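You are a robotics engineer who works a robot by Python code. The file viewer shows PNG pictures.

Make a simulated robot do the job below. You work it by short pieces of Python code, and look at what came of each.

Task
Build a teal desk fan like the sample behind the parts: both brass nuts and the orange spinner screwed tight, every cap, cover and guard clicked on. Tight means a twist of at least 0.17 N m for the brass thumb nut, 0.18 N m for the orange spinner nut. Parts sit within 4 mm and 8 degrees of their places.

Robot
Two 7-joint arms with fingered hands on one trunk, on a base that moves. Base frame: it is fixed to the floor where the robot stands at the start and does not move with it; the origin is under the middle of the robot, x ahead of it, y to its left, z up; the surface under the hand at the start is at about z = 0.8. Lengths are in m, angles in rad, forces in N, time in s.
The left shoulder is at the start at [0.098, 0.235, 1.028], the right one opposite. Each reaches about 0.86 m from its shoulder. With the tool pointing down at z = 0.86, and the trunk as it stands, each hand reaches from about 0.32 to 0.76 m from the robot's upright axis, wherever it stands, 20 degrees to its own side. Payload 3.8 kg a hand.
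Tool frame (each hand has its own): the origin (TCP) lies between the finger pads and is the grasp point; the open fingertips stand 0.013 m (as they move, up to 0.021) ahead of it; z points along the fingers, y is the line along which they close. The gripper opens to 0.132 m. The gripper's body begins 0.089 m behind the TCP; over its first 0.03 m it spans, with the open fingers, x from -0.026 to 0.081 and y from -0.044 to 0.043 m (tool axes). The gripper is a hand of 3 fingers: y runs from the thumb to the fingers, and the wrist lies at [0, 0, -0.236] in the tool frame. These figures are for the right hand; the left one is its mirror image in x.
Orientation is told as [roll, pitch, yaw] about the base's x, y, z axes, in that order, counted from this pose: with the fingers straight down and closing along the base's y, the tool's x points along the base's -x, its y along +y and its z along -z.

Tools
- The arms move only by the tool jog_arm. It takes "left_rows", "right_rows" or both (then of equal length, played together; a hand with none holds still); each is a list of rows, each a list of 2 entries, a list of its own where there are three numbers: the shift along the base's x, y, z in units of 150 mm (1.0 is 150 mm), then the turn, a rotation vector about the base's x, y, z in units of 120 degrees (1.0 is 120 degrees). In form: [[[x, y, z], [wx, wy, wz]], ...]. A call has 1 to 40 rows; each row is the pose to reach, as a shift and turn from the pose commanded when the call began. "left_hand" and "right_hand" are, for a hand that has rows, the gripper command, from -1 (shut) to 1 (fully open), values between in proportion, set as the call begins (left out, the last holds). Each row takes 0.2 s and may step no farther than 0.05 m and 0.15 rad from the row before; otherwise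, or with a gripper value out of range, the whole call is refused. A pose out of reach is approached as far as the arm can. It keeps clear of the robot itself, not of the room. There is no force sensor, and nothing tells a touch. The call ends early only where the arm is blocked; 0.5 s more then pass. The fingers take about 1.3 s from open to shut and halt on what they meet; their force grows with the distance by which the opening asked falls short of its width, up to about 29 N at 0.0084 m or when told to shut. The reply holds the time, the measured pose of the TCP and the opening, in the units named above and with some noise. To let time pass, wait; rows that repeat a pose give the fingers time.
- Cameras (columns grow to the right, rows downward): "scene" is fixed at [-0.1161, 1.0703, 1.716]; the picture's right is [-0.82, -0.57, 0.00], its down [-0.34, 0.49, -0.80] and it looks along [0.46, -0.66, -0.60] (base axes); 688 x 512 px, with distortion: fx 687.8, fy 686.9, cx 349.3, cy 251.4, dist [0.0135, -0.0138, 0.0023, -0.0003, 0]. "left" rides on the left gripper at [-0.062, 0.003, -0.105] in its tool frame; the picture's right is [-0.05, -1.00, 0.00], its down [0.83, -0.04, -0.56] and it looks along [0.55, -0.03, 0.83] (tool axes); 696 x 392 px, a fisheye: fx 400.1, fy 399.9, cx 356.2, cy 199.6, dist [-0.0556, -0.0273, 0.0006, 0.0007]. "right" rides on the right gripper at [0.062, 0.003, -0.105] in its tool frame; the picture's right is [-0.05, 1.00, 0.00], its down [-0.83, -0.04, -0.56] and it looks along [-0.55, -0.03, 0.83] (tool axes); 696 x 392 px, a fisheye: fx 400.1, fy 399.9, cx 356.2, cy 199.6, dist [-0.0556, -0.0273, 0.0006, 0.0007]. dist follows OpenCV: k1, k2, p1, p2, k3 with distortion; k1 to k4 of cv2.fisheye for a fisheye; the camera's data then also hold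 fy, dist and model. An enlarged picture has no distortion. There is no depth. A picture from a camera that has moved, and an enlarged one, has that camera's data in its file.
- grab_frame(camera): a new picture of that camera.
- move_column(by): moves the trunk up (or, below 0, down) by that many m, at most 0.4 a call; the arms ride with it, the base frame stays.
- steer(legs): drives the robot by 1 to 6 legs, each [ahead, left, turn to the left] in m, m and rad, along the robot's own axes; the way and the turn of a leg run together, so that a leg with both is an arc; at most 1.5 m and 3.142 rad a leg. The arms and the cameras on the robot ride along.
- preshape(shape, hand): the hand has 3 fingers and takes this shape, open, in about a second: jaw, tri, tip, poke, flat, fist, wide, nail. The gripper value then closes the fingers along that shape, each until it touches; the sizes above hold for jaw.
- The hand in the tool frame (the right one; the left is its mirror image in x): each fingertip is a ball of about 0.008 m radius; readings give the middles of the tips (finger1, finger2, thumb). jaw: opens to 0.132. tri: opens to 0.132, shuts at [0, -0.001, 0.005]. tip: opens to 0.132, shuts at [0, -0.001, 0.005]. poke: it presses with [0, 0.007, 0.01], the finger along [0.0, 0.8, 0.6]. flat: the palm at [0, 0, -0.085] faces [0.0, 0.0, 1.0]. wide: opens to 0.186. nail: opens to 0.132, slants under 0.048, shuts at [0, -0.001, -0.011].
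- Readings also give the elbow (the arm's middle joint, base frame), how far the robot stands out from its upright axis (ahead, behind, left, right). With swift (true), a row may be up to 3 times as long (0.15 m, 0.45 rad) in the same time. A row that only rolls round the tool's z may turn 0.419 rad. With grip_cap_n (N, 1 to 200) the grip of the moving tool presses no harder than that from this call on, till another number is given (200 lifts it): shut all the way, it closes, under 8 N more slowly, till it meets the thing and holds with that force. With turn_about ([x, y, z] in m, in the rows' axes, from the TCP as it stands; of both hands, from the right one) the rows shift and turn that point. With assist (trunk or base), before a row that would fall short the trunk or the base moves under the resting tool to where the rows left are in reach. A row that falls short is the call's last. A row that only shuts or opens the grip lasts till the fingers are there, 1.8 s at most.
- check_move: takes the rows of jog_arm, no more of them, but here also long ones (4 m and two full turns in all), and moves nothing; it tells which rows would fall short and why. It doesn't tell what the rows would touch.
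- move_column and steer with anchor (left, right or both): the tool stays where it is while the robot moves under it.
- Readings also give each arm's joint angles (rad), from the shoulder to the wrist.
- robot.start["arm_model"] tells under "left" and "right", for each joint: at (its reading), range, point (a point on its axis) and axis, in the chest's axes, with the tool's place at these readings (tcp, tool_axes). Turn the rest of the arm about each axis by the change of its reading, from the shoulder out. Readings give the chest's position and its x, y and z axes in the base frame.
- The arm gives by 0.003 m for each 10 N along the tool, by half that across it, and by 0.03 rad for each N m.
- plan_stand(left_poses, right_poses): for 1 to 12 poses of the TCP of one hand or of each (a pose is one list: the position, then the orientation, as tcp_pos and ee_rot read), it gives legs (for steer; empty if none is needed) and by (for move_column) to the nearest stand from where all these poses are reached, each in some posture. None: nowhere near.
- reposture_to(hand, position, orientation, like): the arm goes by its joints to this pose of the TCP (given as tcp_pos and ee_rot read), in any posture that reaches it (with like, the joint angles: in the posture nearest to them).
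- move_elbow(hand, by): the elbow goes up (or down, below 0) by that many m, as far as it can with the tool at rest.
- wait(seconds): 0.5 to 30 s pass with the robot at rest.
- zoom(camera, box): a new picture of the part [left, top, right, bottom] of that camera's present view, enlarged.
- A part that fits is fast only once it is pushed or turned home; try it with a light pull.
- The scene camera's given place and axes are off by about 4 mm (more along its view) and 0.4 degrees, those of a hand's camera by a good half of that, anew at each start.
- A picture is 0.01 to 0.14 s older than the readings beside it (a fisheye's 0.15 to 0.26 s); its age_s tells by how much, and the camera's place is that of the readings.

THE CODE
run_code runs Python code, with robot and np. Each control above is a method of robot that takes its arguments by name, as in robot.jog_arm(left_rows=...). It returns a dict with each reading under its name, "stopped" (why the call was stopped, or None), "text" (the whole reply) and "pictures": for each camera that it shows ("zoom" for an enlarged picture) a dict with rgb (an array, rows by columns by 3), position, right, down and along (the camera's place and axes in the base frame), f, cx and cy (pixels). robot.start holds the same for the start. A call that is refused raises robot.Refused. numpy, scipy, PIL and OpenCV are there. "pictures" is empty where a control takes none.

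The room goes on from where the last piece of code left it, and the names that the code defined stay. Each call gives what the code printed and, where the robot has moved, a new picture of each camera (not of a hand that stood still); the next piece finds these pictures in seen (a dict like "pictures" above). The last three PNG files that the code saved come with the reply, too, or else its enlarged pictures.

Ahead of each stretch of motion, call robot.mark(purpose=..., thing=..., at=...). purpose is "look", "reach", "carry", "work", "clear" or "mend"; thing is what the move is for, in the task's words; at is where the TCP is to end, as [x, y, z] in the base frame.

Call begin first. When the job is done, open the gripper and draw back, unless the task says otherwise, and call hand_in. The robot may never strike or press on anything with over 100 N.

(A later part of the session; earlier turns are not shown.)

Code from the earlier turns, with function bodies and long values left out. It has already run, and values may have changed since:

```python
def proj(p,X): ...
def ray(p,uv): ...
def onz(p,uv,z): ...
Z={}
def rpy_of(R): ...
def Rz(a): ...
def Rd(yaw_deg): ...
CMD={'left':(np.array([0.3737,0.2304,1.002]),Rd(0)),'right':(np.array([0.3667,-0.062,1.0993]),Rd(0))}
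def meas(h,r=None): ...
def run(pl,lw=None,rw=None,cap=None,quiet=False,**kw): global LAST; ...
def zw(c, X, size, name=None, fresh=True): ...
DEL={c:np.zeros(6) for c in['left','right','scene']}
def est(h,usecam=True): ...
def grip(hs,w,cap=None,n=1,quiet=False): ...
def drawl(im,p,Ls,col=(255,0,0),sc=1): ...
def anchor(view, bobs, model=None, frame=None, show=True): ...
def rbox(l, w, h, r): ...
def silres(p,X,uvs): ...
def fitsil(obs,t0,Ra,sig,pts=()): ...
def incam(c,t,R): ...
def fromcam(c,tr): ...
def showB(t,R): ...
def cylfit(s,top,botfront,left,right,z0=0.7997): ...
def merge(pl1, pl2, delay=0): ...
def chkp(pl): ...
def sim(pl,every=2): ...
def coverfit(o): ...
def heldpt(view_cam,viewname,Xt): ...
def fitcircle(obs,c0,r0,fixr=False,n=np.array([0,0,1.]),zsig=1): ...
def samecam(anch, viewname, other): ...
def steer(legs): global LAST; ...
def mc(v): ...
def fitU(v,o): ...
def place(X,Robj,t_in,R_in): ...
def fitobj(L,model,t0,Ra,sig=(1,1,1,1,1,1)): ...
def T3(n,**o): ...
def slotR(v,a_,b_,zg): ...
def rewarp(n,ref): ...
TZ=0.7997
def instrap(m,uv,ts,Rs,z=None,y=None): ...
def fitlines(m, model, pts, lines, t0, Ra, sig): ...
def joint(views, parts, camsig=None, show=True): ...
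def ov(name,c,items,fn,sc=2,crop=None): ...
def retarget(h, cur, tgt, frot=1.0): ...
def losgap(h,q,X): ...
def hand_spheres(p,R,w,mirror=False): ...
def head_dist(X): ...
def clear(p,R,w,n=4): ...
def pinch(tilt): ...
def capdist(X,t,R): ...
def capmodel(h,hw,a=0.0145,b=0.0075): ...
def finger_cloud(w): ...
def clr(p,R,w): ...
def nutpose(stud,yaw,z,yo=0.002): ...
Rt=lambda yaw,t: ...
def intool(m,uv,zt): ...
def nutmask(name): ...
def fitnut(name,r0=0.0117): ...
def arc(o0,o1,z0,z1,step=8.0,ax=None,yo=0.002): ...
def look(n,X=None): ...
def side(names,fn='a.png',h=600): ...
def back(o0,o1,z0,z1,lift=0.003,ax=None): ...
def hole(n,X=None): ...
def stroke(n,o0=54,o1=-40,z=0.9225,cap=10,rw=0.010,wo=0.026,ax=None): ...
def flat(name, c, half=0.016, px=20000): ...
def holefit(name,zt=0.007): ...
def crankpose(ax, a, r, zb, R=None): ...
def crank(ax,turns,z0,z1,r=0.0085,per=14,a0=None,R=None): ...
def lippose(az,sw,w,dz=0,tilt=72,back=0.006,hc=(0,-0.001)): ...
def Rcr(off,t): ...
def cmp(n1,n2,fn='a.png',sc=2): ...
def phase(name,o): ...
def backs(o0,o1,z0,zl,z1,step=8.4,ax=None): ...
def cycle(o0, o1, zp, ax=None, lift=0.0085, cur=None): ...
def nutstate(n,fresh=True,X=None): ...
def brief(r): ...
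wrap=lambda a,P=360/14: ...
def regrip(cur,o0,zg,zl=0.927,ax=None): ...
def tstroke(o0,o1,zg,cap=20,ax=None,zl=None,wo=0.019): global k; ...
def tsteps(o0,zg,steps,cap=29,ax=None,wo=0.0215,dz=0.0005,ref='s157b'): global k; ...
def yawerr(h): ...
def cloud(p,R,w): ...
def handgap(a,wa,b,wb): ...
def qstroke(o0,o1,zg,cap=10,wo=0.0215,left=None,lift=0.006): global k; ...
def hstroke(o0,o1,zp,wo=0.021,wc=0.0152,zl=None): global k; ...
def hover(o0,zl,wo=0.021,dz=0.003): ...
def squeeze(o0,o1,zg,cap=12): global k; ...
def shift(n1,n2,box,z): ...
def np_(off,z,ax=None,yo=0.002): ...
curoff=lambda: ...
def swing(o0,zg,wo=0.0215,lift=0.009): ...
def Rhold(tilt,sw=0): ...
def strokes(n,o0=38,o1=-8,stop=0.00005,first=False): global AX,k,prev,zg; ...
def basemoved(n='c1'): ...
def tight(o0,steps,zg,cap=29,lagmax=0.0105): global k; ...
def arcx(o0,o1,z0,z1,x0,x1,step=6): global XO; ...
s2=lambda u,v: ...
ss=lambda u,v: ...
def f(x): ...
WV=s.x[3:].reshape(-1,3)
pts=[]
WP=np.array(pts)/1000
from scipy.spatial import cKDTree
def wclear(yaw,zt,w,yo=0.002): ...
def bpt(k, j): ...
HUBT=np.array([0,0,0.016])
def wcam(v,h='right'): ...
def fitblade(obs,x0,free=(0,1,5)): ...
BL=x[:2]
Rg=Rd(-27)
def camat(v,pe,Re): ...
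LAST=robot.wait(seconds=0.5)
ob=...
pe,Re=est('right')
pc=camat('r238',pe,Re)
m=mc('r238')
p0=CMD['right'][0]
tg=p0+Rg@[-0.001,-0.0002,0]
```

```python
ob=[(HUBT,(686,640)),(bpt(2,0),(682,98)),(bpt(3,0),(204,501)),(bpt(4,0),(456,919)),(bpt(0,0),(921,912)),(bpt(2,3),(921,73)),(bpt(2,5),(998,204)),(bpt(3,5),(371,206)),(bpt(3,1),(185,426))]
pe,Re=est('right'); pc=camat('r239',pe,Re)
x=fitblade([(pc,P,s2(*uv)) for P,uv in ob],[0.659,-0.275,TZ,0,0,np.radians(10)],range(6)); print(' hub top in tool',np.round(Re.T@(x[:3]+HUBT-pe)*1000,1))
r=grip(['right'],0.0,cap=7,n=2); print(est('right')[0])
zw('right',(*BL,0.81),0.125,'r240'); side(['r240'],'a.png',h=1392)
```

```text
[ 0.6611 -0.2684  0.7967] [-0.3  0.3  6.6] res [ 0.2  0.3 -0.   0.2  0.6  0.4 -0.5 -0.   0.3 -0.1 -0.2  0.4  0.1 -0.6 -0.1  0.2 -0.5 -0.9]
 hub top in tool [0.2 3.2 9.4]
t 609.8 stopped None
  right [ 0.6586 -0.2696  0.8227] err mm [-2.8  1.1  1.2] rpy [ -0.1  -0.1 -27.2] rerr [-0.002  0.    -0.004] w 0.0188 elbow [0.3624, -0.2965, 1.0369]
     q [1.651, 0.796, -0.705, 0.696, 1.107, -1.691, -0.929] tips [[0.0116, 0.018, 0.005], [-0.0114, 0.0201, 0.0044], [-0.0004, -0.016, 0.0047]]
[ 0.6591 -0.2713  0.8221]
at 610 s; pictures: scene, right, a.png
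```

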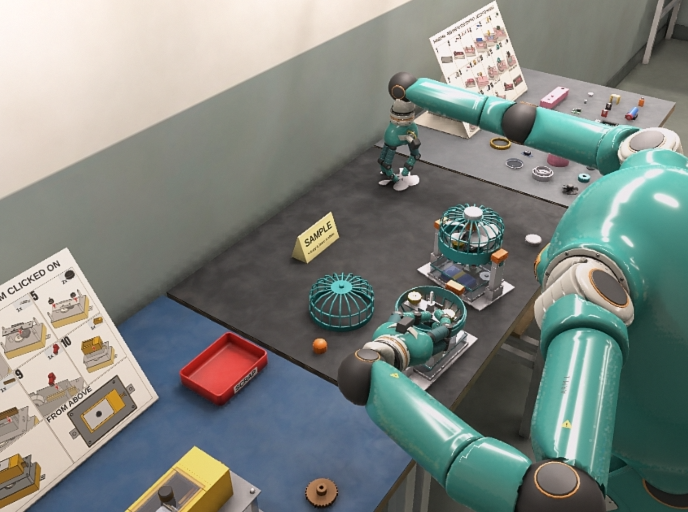

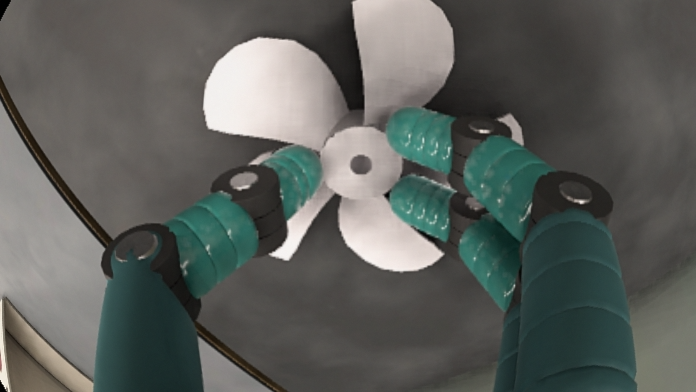

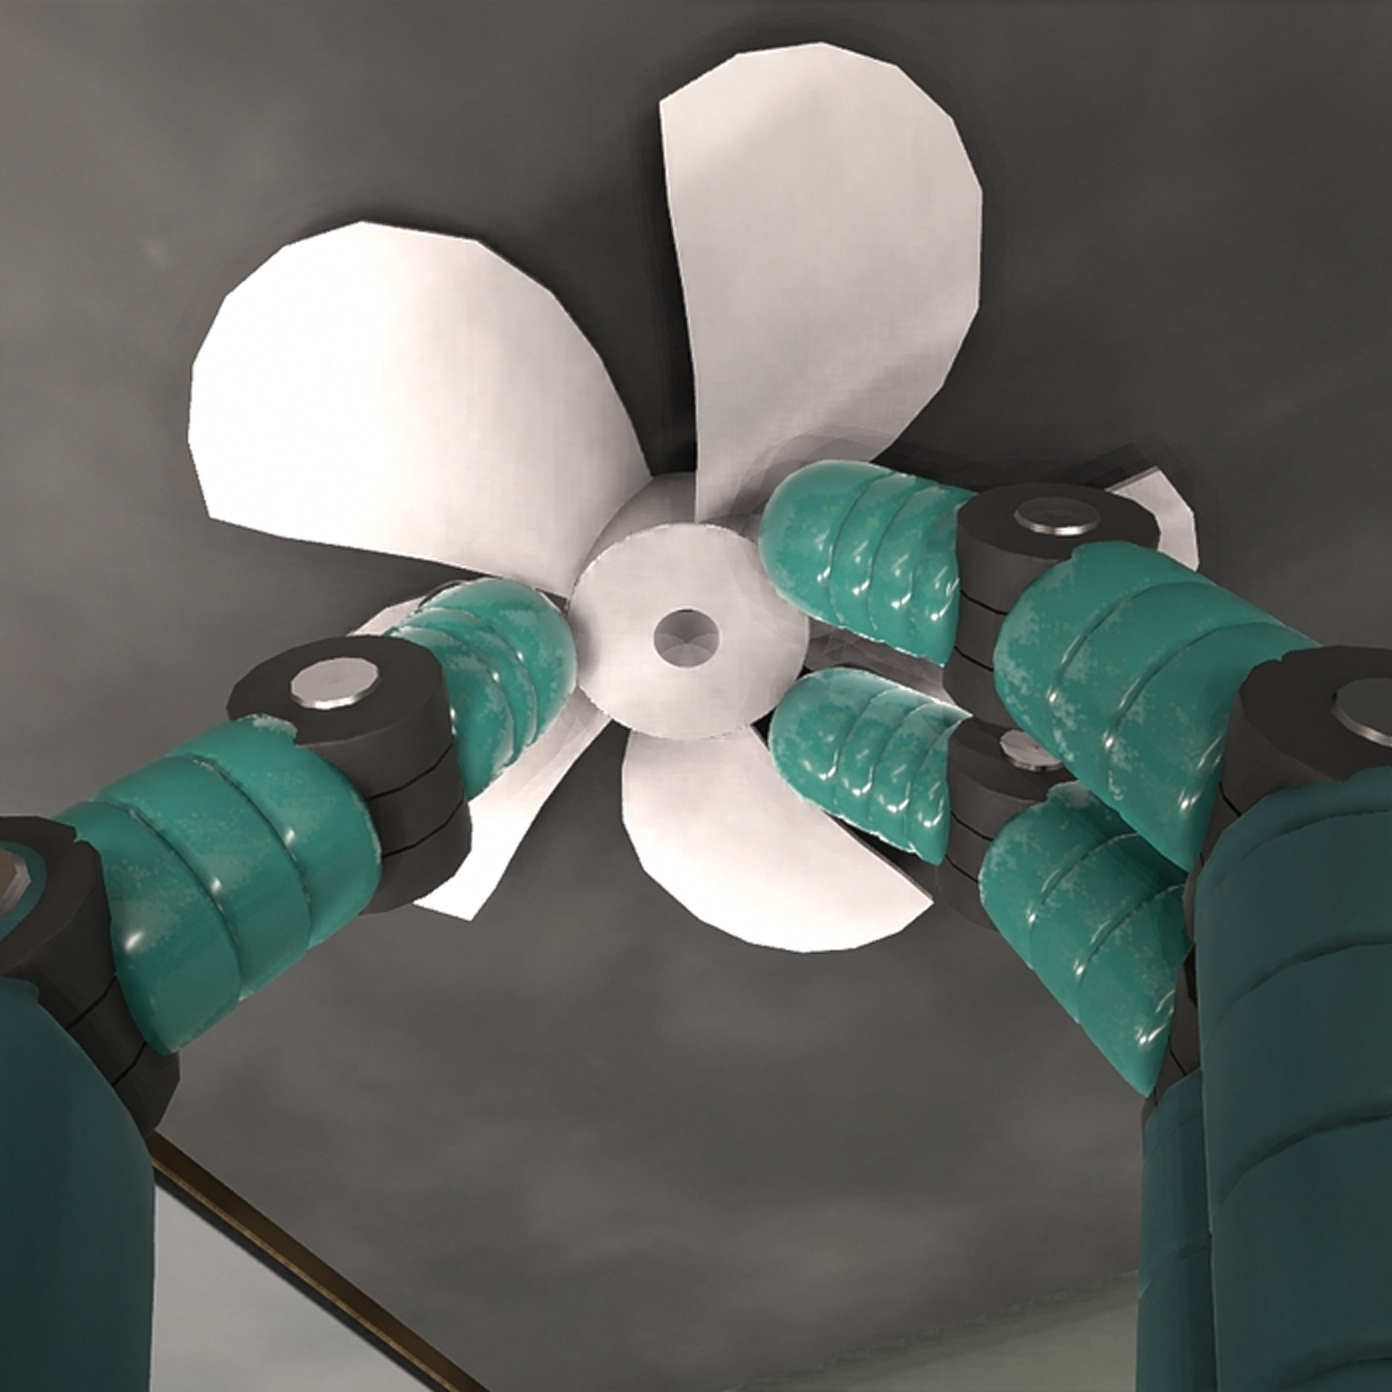

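```python
m=mc('r240'); pe,Re=est('right')
tzt=(Re.T@(np.array([pe[0],pe[1],TZ])-pe))[2]; print('table in tool',tzt)
ob=[(HUBT,(686,637)),(bpt(2,0),(659,103)),(bpt(3,0),(209,517)),(bpt(4,0),(472,920)),(bpt(0,0),(933,902)),(bpt(1,0),(1158,467)),(bpt(2,3),(897,65)),(bpt(2,5),(982,192)),(bpt(3,5),(361,222)),(bpt(3,1),(188,441))]
pc=camat('r240',pe,Re)
x=fitblade([(pc,P,s2(*uv)) for P,uv in ob],[0.659,-0.275,TZ,0,0,np.radians(10)],range(6)); print(' hub top in tool',np.round(Re.T@(x[:3]+HUBT-pe)*1000,1))
for zt in(0.006,0.008,0.0094):
    c=onz(m,s2(686,637),zt); e=onz(m,s2(686,523),zt); d=ray(m,s2(686,473)); t=(e[0]-m['position'][0])/d[0]; b=m['position']+t*d
    print(zt,np.round(c*1000,1),'R',round(np.linalg.norm(e-c)*1000,2),'bottom',np.round(b*1000,1),'hole',round(np.linalg.norm(onz(m,s2(719,637),zt)-onz(m,s2(653,637),zt))*1000,2))
zw('scene',(*BL,0.815),0.13,'s240'); side(['s240'],'a.png',h=1020)
```

```text
table in tool 0.02239366002498475
[ 0.6609 -0.268   0.7965] [-0.2  0.1  9. ] res [ 0.3  0.2  0.  -0.8  0.7 -0.1 -0.6 -0.   0.4 -0.5  0.5  0.7 -0.3  0.7 -0.6 -0.4  0.1 -0.2 -0.4  0.3]
 hub top in tool [-0.   3.7  9.6]
0.006 [2.  3.8 6. ] R 12.57 bottom [14.6  4.5 19.3] hole 6.8
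0.008 [0.9 3.8 8. ] R 12.81 bottom [13.7  4.5 21.5] hole 6.93
0.0094 [0.1 3.7 9.4] R 12.98 bottom [13.1  4.5 23.1] hole 7.02
at 610 s; pictures: a.png
```

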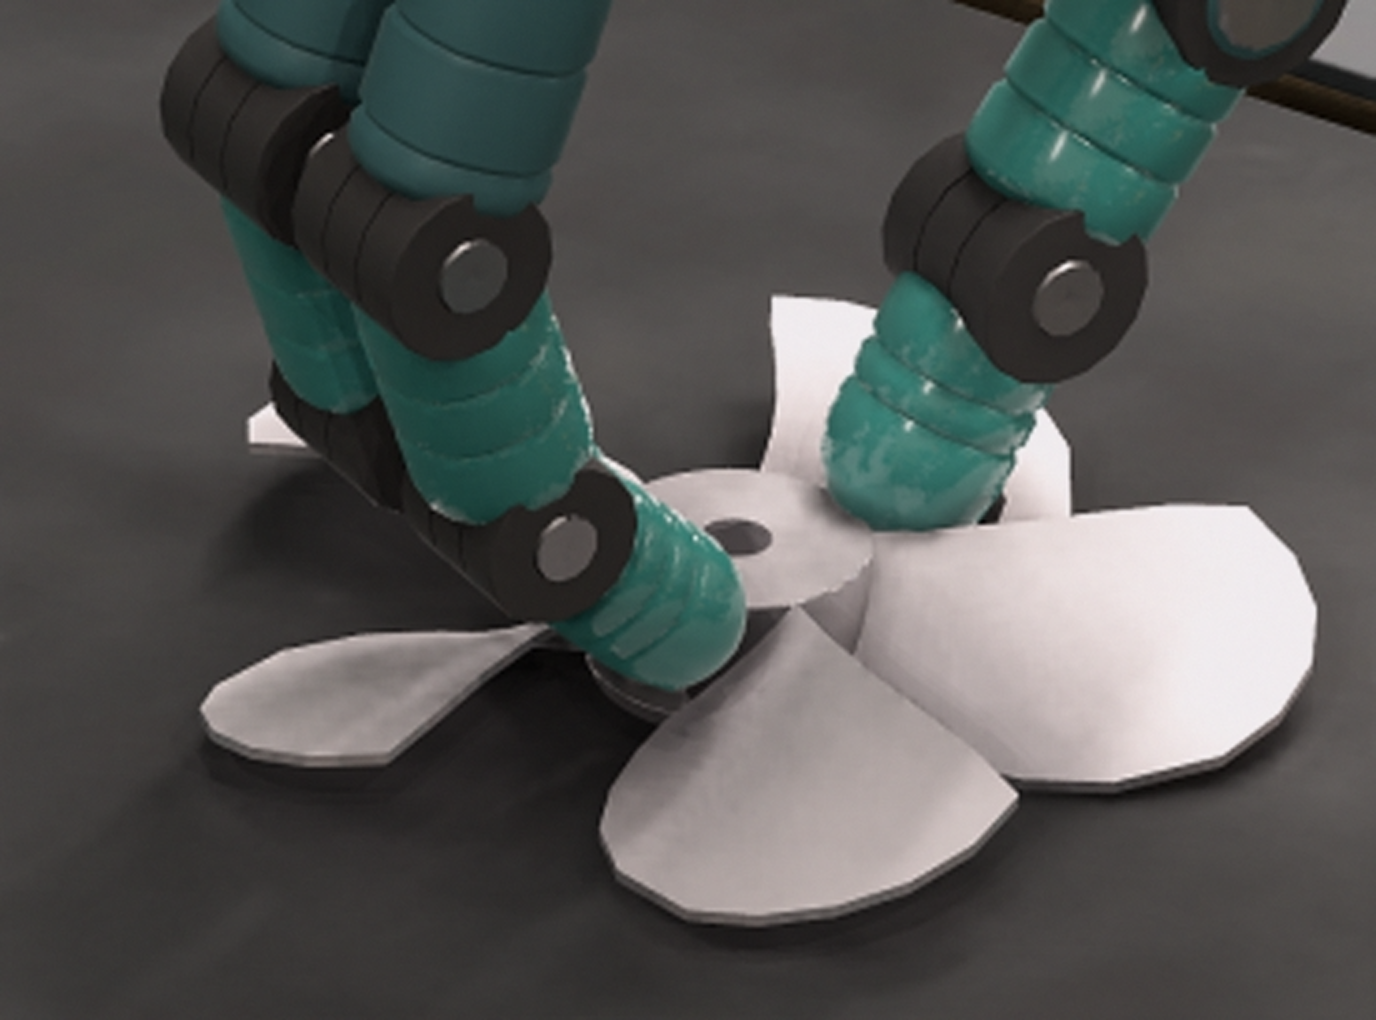

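```python
from scipy.spatial import ConvexHull
W1=np.array(pts).reshape(-1,5,3)[:,0]/1000; W1=W1-[0,0,0.016]     # one wing, hub top at z=0
hull=ConvexHull(np.vstack([W1,W1-[0,0,0.001]]))
WPa=WP-[0,0,0.016]; Ta=cKDTree(WPa)
def hd(X):
    return min((hull.equations[:,:3]@(Rz(np.radians(-72*k))@X)+hull.equations[:,3]).max() for k in range(5))
def fc(tips):
    out=[]
    for nm,tp in zip(('f+','f-','th'),tips):
        s=np.sign(tp[1]); w=2*(abs(tp[1])-0.008)
        for n,c,r in finger_cloud(w):
            if n.startswith(nm) and n[2:] in('tip','mid','nail'): out.append((n,c+[tp[0]-{'f+':0.012,'f-':-0.012,'th':0}[nm],0,tp[2]-0.005],r))
    return out
def gaps(tips,hub,rel):
    R=Rd(rel); g={}
    for n,c,r in fc(tips):
        X=R@(c-hub); d,i=Ta.query(X); a=(d-r)*1000; b=(hd(X)-r)*1000
        g[n]=np.minimum(g.get(n,[99,99]),[a,b])
    return {k:np.round(v,1).tolist() for k,v in g.items() if 'mid' not in k}
t1=[[0.012,0.0219,0.0051],[-0.0124,0.0214,0.0054],[0.0001,-0.0232,0.0039]]
print('start',gaps([[0.012,0.0219,0.0051],[-0.012,0.0228,0.0046],[0.0001,-0.0232,0.0039]],np.array([0,0.002,0.0094]),34.8))
print('down ',gaps(t1,np.array([0.0002,0.0032,0.0094]),38.2))
print('shut ',gaps(LAST['right_fingertips'],np.array([0,0.0037,0.0094]),35.8))
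t2=[[0.012,0.0205,0.005],[-0.012,0.0205,0.005],[0,-0.0213,0.004]]
for rel in(30,33,36,39,42): print(rel,gaps(t2,np.array([0,0.002,0.0065]),rel))
```

```text
start {'f+tip': [0.9, -1.7], 'f+nail': [1.2, -0.1], 'f-tip': [5.1, 2.5], 'f-nail': [2.8, 1.4], 'thtip': [3.7, 0.3], 'thnail': [6.9, 4.3]}
down  {'f+tip': [2.1, -0.5], 'f+nail': [2.3, 1.3], 'f-tip': [3.5, 1.4], 'f-nail': [1.9, 0.1], 'thtip': [5.6, 2.3], 'thnail': [7.2, 6.0]}
shut  {'f+tip': [1.8, -0.1], 'f+nail': [1.9, 1.0], 'f-tip': [2.3, -0.2], 'f-nail': [2.8, 0.8], 'thtip': [2.0, -0.3], 'thnail': [5.0, 3.3]}
30 {'f+tip': [-1.5, -3.4], 'f+nail': [-0.3, -1.4], 'f-tip': [0.6, -1.1], 'f-nail': [1.1, -0.7], 'thtip': [0.2, -2.0], 'thnail': [4.6, 2.0]}
33 {'f+tip': [-0.5, -2.2], 'f+nail': [0.3, -1.9], 'f-tip': [1.6, 0.0], 'f-nail': [0.5, -1.4], 'thtip': [1.3, -0.8], 'thnail': [4.9, 3.4]}
36 {'f+tip': [0.6, -1.1], 'f+nail': [1.2, -1.4], 'f-tip': [2.6, 0.6], 'f-nail': [-0.1, -2.0], 'thtip': [2.4, 0.4], 'thnail': [4.3, 2.9]}
39 {'f+tip': [1.6, 0.0], 'f+nail': [2.5, 0.0], 'f-tip': [2.1, 0.0], 'f-nail': [-0.5, -2.6], 'thtip': [3.4, 1.5], 'thnail': [3.6, 2.2]}
42 {'f+tip': [2.6, 0.7], 'f+nail': [3.0, 1.5], 'f-tip': [1.5, -0.6], 'f-nail': [-0.1, -3.1], 'thtip': [3.1, 1.1], 'thnail': [2.9, 1.6]}
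at 610 s; pictures: none, as the robot has not moved
```

```python
robot.mark(purpose='carry',thing='white blade',at=[0.287,0.229,0.942])
p0=CMD['right'][0].copy()
r=run({'right':[(p0+[0,0,dz],Rg) for dz in(0.002,0.006,0.010,0.011,0.011)]}); print(est('right')[0])
zw('right',meas('right')[0]-[0,0,0.012],0.125,'r241'); zw('scene',(*BL,0.815),0.13,'s241'); side(['r241'],'a.png',h=1392); side(['s240','s241'],'b.png',h=680)
```

```text
t 611.3 stopped None
  right [ 0.6589 -0.2719  0.832 ] err mm [-2.5 -1.2 -0.5] rpy [ -0.1  -0.1 -27.2] rerr [-0.002  0.    -0.004] w 0.0 elbow [0.3605, -0.2935, 1.0406]
     q [1.663, 0.801, -0.702, 0.7, 1.108, -1.707, -0.929] tips [[0.0117, 0.0082, 0.0048], [-0.0116, 0.0103, 0.0058], [-0.0003, -0.0072, 0.0044]]
[ 0.6592 -0.2721  0.8314]
at 611 s; pictures: scene, right, a.png, b.png
```

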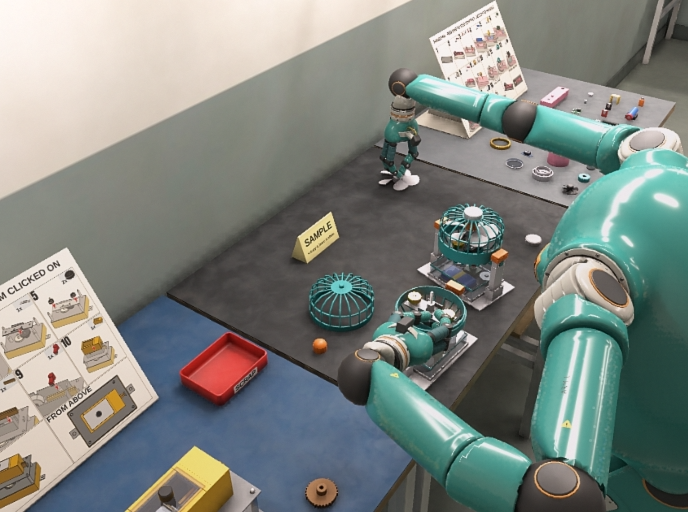

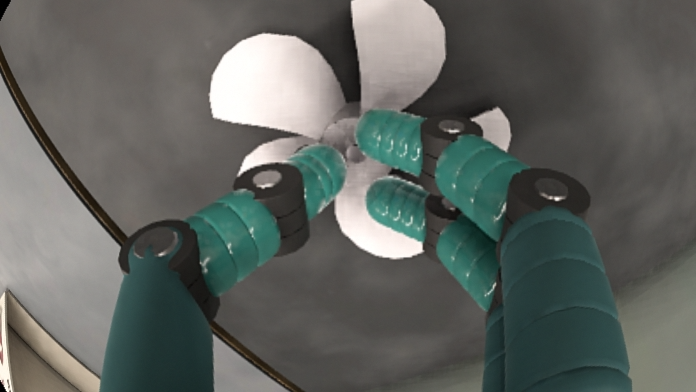

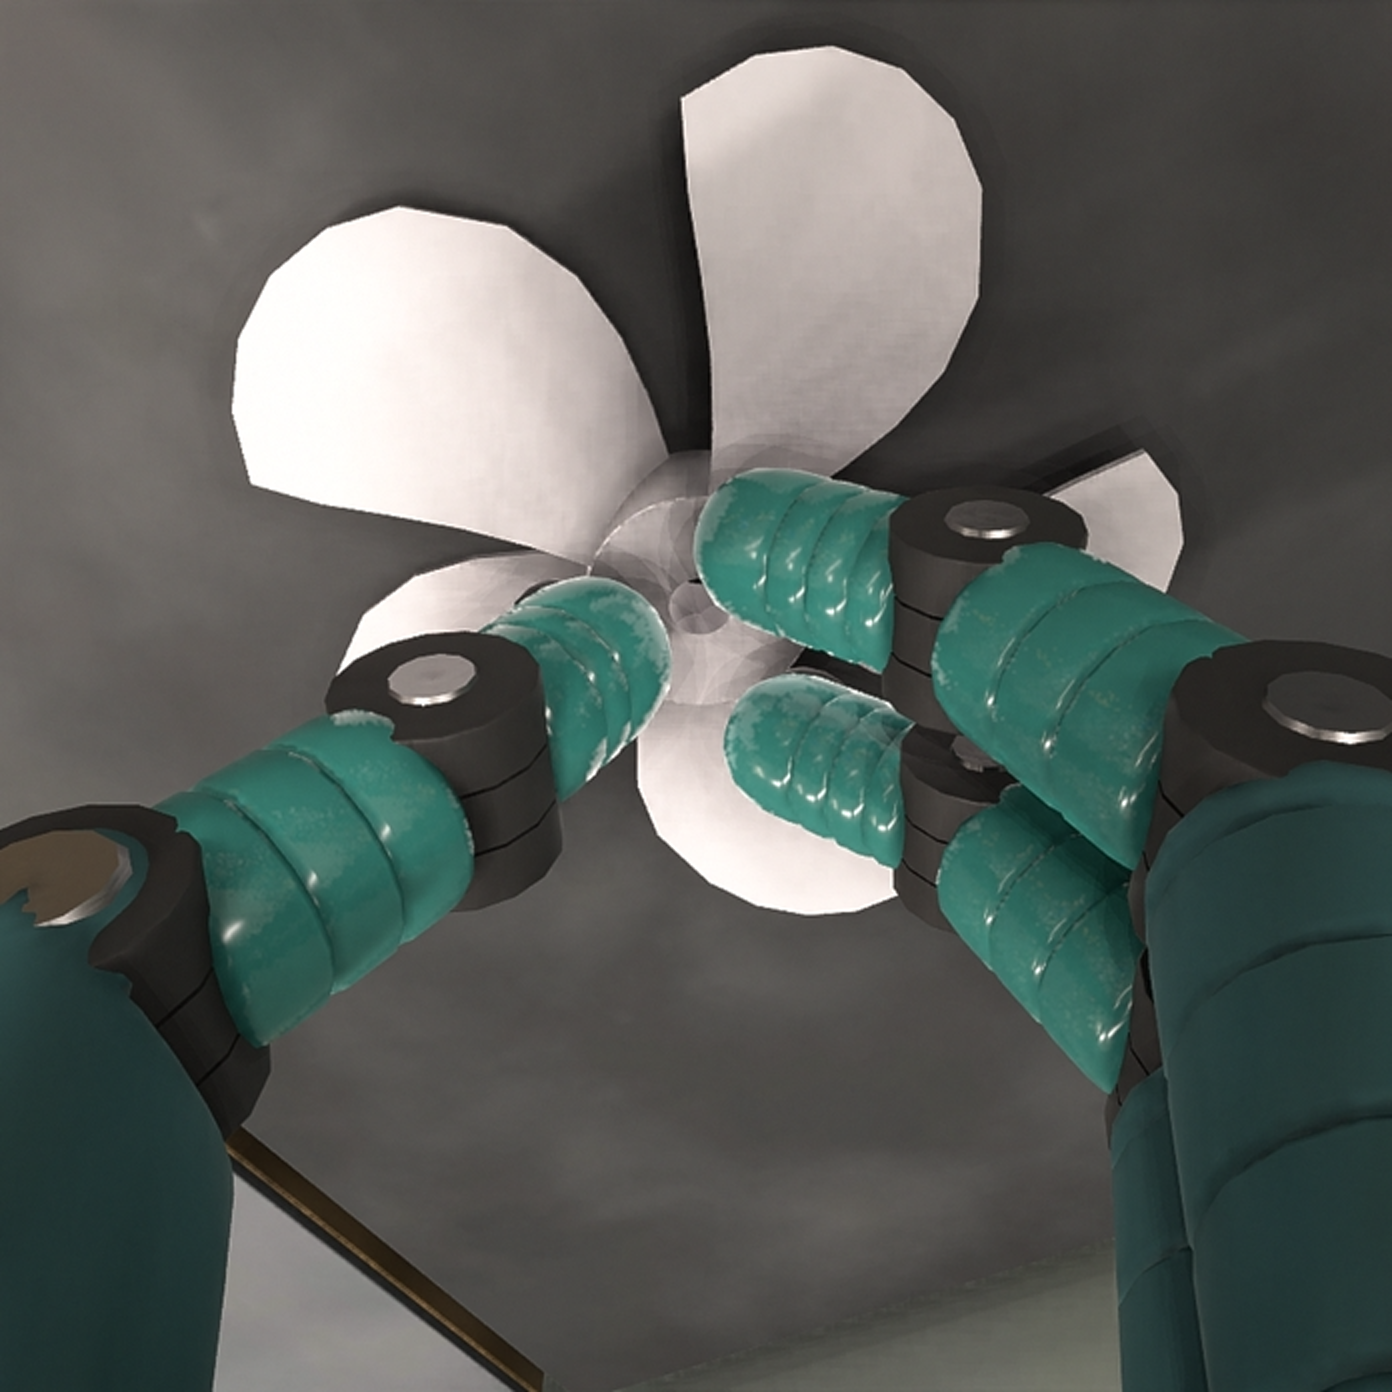

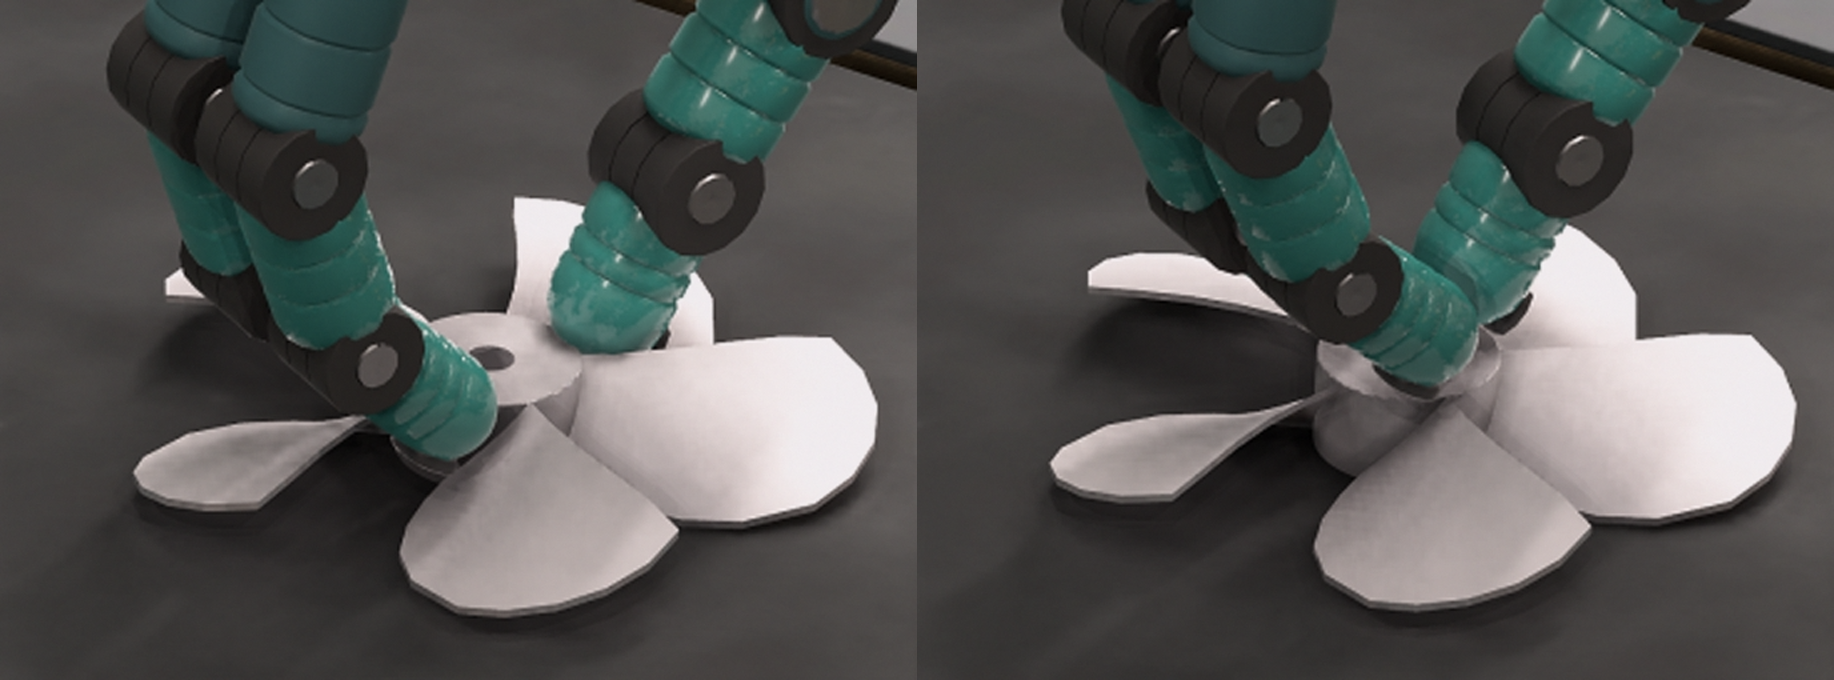

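```python
HUBT=np.array([0,0,0.014])
def bpt(k,j):
    r,a,z=WV[j]; a=a-WV[0,1]+np.radians(72*k); return np.array([r*np.cos(a),r*np.sin(a),z-TZ-0.0018])
ob=[(bpt(2,0),(681,98)),(bpt(3,0),(251,484)),(bpt(1,0),(1143,451)),(bpt(2,3),(903,70)),(bpt(2,5),(982,188)),(bpt(3,5),(399,206)),(bpt(3,1),(232,411))]
pe,Re=est('right'); pc=camat('r241',pe,Re)
XB=fitblade([(pc,P,s2(*uv)) for P,uv in ob],[0.659,-0.275,TZ,0,0,np.radians(10)],(0,1,2,5))
E=[]
for k in range(5):
    V=[bpt(k,9)]+[bpt(k,j) for j in range(9)]
    for a,b in zip(V[:-1],V[1:]):
        for t in np.linspace(0,1,40,endpoint=False): E+= [a+(b-a)*t,a+(b-a)*t-[0,0,0.0012]]
E=np.array(E)
def touch(dirdeg,lat,sgn,zc=0.0086):
    u=np.array([np.cos(np.radians(dirdeg)),np.sin(np.radians(dirdeg)),0]); v=np.array([-u[1],u[0],0])
    l=E@v-lat; dz=np.minimum(E[:,2]-zc,0); q=0.008**2-l**2-dz**2; s=np.where(q>0,sgn*(E@u)+np.sqrt(np.maximum(q,0)),-1); i=s.argmax()
    return round(s[i]*1000,1),round(np.degrees(np.arcsin(-l[i]/0.008))),round(np.degrees(np.arcsin(-dz[i]/0.008)))
for d in(2,5,8,11,14):
    for o in(-10,-12,-14,-16,-18):
        print(d,o,'F+',touch(d,o/1000+0.012,1),'F-',touch(d,o/1000-0.012,1),'T',touch(d,o/1000,-1))
```

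```text
[ 0.6609 -0.2703  0.7986] [0.  0.  8.1] res [-0.3  0.2  0.4 -0.6  1.1  0.4 -0.5 -0.1 -0.5  0.1  0.3  0.  -0.3 -0.1]
2 -10 F+ (np.float64(57.2), 28, 0) F- (np.float64(59.3), -22, 5) T (np.float64(61.8), 9, 13)
2 -12 F+ (np.float64(58.1), 23, 0) F- (np.float64(58.4), -23, 9) T (np.float64(61.9), -3, 12)
2 -14 F+ (np.float64(59.0), 23, 0) F- (np.float64(57.5), -26, 12) T (np.float64(61.6), -12, 10)
2 -16 F+ (np.float64(59.8), 23, 0) F- (np.float64(56.1), -44, 12) T (np.float64(61.1), -13, 7)
2 -18 F+ (np.float64(60.7), 18, 0) F- (np.float64(54.1), -44, 17) T (np.float64(60.6), -14, 3)
5 -10 F+ (np.float64(54.8), 53, 0) F- (np.float64(59.4), -25, 0) T (np.float64(62.3), -9, 12)
5 -12 F+ (np.float64(56.7), 33, 0) F- (np.float64(58.5), -25, 3) T (np.float64(62.0), -10, 9)
5 -14 F+ (np.float64(57.7), 20, 0) F- (np.float64(57.6), -26, 7) T (np.float64(61.7), -11, 5)
5 -16 F+ (np.float64(58.4), 20, 0) F- (np.float64(56.6), -27, 11) T (np.float64(61.3), -12, 2)
5 -18 F+ (np.float64(59.1), 21, 0) F- (np.float64(55.4), -38, 12) T (np.float64(60.8), -18, 0)
8 -10 F+ (np.float64(39.7), 83, 0) F- (np.float64(59.1), -6, 0) T (np.float64(62.4), -8, 6)
8 -12 F+ (np.float64(53.6), 61, 0) F- (np.float64(58.7), -19, 0) T (np.float64(62.1), -8, 3)
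8 -14 F+ (np.float64(56.0), 39, 0) F- (np.float64(57.7), -27, 1) T (np.float64(61.8), -9, 0)
8 -16 F+ (np.float64(57.1), 22, 0) F- (np.float64(56.7), -29, 5) T (np.float64(61.2), -24, 0)
8 -18 F+ (np.float64(57.8), 17, 0) F- (np.float64(55.6), -30, 9) T (np.float64(60.1), -30, 0)
11 -10 F+ (np.float64(36.7), -25, 61) F- (np.float64(58.3), -9, 0) T (np.float64(62.5), -6, 1)
11 -12 F+ (np.float64(39.2), 84, 0) F- (np.float64(58.0), -9, 0) T (np.float64(62.2), -15, 0)
11 -14 F+ (np.float64(51.8), 71, 0) F- (np.float64(57.7), -14, 0) T (np.float64(61.4), -27, 0)
11 -16 F+ (np.float64(55.0), 44, 0) F- (np.float64(56.9), -30, 0) T (np.float64(60.4), -27, 0)
11 -18 F+ (np.float64(56.4), 27, 0) F- (np.float64(55.7), -31, 3) T (np.float64(59.4), -27, 0)
14 -10 F+ (np.float64(39.8), -27, 58) F- (np.float64(57.8), -11, 0) T (np.float64(62.4), -22, 0)
14 -12 F+ (np.float64(36.5), -27, 61) F- (np.float64(57.3), -11, 0) T (np.float64(61.5), -24, 0)
14 -14 F+ (np.float64(38.9), 76, 0) F- (np.float64(56.9), -11, 0) T (np.float64(60.6), -24, 0)
14 -16 F+ (np.float64(48.8), 76, 0) F- (np.float64(56.5), -11, 0) T (np.float64(59.7), -24, 0)
14 -18 F+ (np.float64(53.8), 50, 0) F- (np.float64(55.8), -25, 0) T (np.float64(58.8), -32, 0)
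at 611 s; pictures: none, as the robot has not moved
```

```python
robot.mark(purpose='mend',thing='white blade',at=[0.675,-0.273,0.814])
Rg=Rd(-4.4); BL=XB[:2]
tg=np.r_[BL,0.8145]-Rg@[0.0145,0.002,0]+[0.0022,0.001,0]; print(tg)
p0,R0_=CMD['right']
ps=[]
for s,z in zip((0.05,0.2,0.4,0.6,0.8,0.95,1,1,1),(0.838,0.843,0.845,0.845,0.843,0.838,0.830,0.824,0.824)):
    p=p0+(tg-p0)*s; p[2]=z; ps.append((p,Rd(-27+22.6*s)))
pl={'right':ps}; chkp(pl)
r=run(pl,rw=0.117,cap=40); print(est('right')[0])
zw('right',(*BL,0.81),0.15,'r242'); side(['r242'],'a.png',h=1392)
```

```text
[ 0.6774 -0.2724  0.8145]
9 rows: every row is in reach
right fingertips at the last pose, as now bent (base frame): [[0.664, -0.264, 0.818], [0.688, -0.264, 0.818], [0.675, -0.28, 0.819]]
t 613.4 stopped None
  right [ 0.6754 -0.2724  0.8236] err mm [-2.  -0.  -0.4] rpy [-0.1  0.1 -4.5] rerr [-0.002  0.001 -0.001] w 0.116 elbow [0.3744, -0.2591, 1.0549]
     q [1.756, 0.71, -0.745, 0.431, 1.091, -1.628, -1.449] tips [[0.0121, 0.066, 0.0049], [-0.013, 0.0658, 0.0053], [0.0008, -0.0674, 0.0047]]
[ 0.6756 -0.2729  0.823 ]
at 613 s; pictures: scene, right, a.png
```

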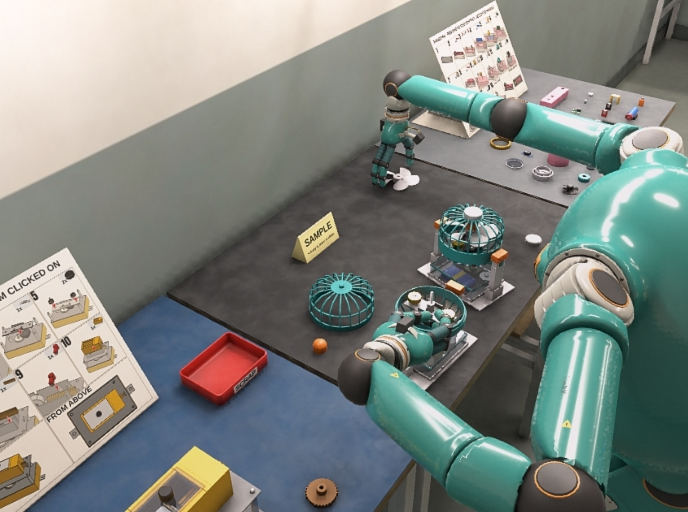

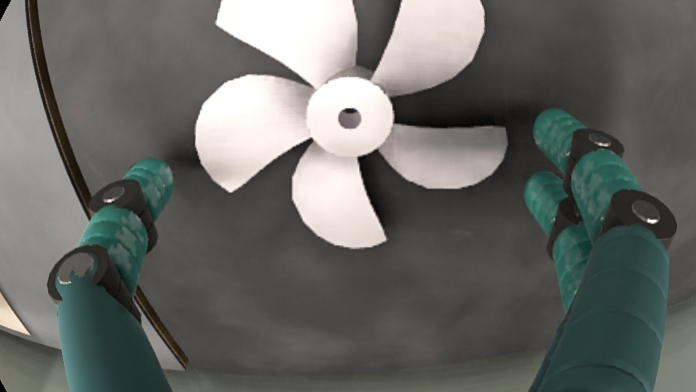

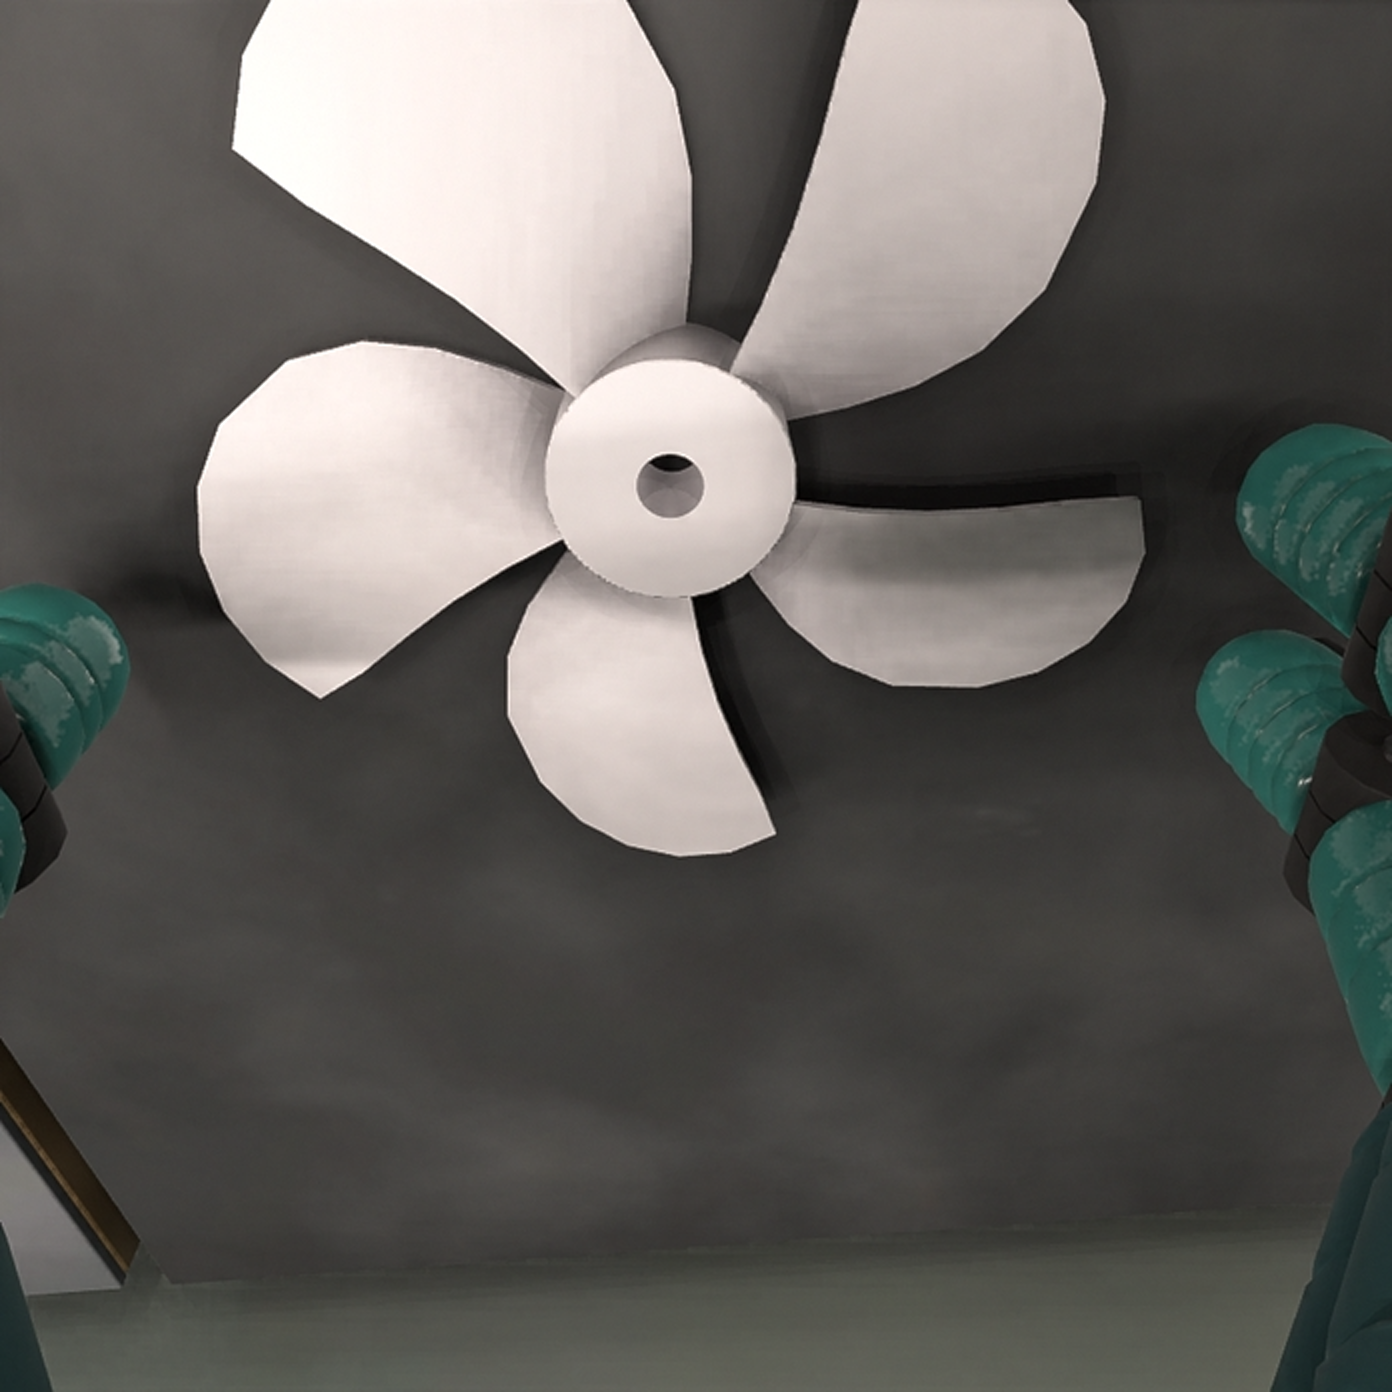

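```python
ob=[(HUBT,(670,486)),(bpt(3,0),(233,150)),(bpt(4,0),(321,698)),(bpt(0,0),(775,833)),(bpt(1,0),(1140,497)),(bpt(4,5),(286,361)),(bpt(4,3),(197,489)),(bpt(2,5),(1105,101)),(bpt(1,5),(981,687))]
pe,Re=est('right'); pc=camat('r242',pe,Re)
XB=fitblade([(pc,P,s2(*uv)) for P,uv in ob],[0.659,-0.275,TZ,0,0,np.radians(10)],range(6)); print(' hub top in tool',np.round(Re.T@(XB[:3]+HUBT-pe)*1000,1), 'd',np.degrees(rpy_of(Re)[2]-XB[5])+90-72)
```

```text
[ 0.6583 -0.2703  0.7972] [10.2 -2.  10.4] res [-11.9 -13.7  -2.5 -12.4   5.5 -18.5   0.5  -1.9   6.5  -4.5 -19.5  16.5  16.   12.8  -0.8  19.9   8.4   1.3]
 hub top in tool [17.4  1.3 11.8] d 3.1140734193444644
at 613 s; pictures: none, as the robot has not moved
```

```python
XB=fitblade([(pc,P,s2(*uv)) for P,uv in ob[:5]],[0.659,-0.275,TZ,0,0,np.radians(10)],(0,1,2,5)); print(' hub top in tool',np.round(Re.T@(XB[:3]+HUBT-pe)*1000,1), 'd',np.degrees(rpy_of(Re)[2]-XB[5])+90-72)
for k in (1,4,2): print(np.round(proj(pc,[XB[:3]+Rz(XB[5])@bpt(k,j) for j in range(9)])*2).tolist())
```

```text
[ 0.661  -0.2707  0.7967] [0.  0.  8.1] res [-0.1 -0.7 -0.2 -0.1  0.2  0.1  0.7 -0.1 -0.3  0.8]
 hub top in tool [14.7  1.  12.2] d 5.452682756095101
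[[1139.0, 498.0], [1145.0, 549.0], [1125.0, 600.0], [1088.0, 641.0], [1036.0, 671.0], [977.0, 685.0], [892.0, 683.0], [832.0, 659.0], [788.0, 622.0]]
[[321.0, 698.0], [266.0, 663.0], [224.0, 610.0], [201.0, 551.0], [198.0, 486.0], [220.0, 424.0], [287.0, 361.0], [362.0, 341.0], [436.0, 351.0]]
[[878.0, -62.0], [963.0, -70.0], [1037.0, -37.0], [1083.0, 23.0], [1103.0, 101.0], [1093.0, 181.0], [1043.0, 287.0], [980.0, 349.0], [911.0, 385.0]]
at 613 s; pictures: none, as the robot has not moved
```

```python
p0=CMD['right'][0].copy(); tg=p0+Rg@[0,-0.0005,0]; tg[2]=0.8132
r=run({'right':[(p0+(tg-p0)*s,Rg) for s in(0.45,0.85,1)]}); print(est('right')[0])
r=grip(['right'],0.0,cap=6,n=2); print(est('right')[0])
zw('right',(*BL,0.80),0.15,'r243'); zw('scene',(*BL,0.815),0.16,'s243'); side(['r243'],'a.png',h=1392); side(['s243'],'b.png',h=1020)
```

```text
t 614.4 stopped None
  right [ 0.6747 -0.2721  0.8133] err mm [-2.7  0.8  0.1] rpy [ 0.   0.1 -4.5] rerr [ 0.     0.001 -0.001] w 0.116 elbow [0.3775, -0.2592, 1.0493]
     q [1.744, 0.7, -0.744, 0.421, 1.087, -1.611, -1.454] tips [[0.0121, 0.066, 0.0049], [-0.012, 0.0665, 0.0049], [0.0008, -0.0674, 0.0047]]
[ 0.6748 -0.2729  0.8128]
t 615.3 stopped None
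  right [ 0.675  -0.2721  0.8133] err mm [-2.4  0.8  0.1] rpy [-0.1  0.1 -4.5] rerr [-0.002  0.001 -0.001] w 0.098 elbow [0.3775, -0.2592, 1.0493]
     q [1.744, 0.7, -0.744, 0.421, 1.087, -1.611, -1.454] tips [[0.012, 0.0549, 0.0046], [-0.0121, 0.055, 0.0043], [-0.0008, -0.061, 0.0046]]
[ 0.6751 -0.2729  0.8128]
at 615 s; pictures: scene, right, a.png, b.png
```

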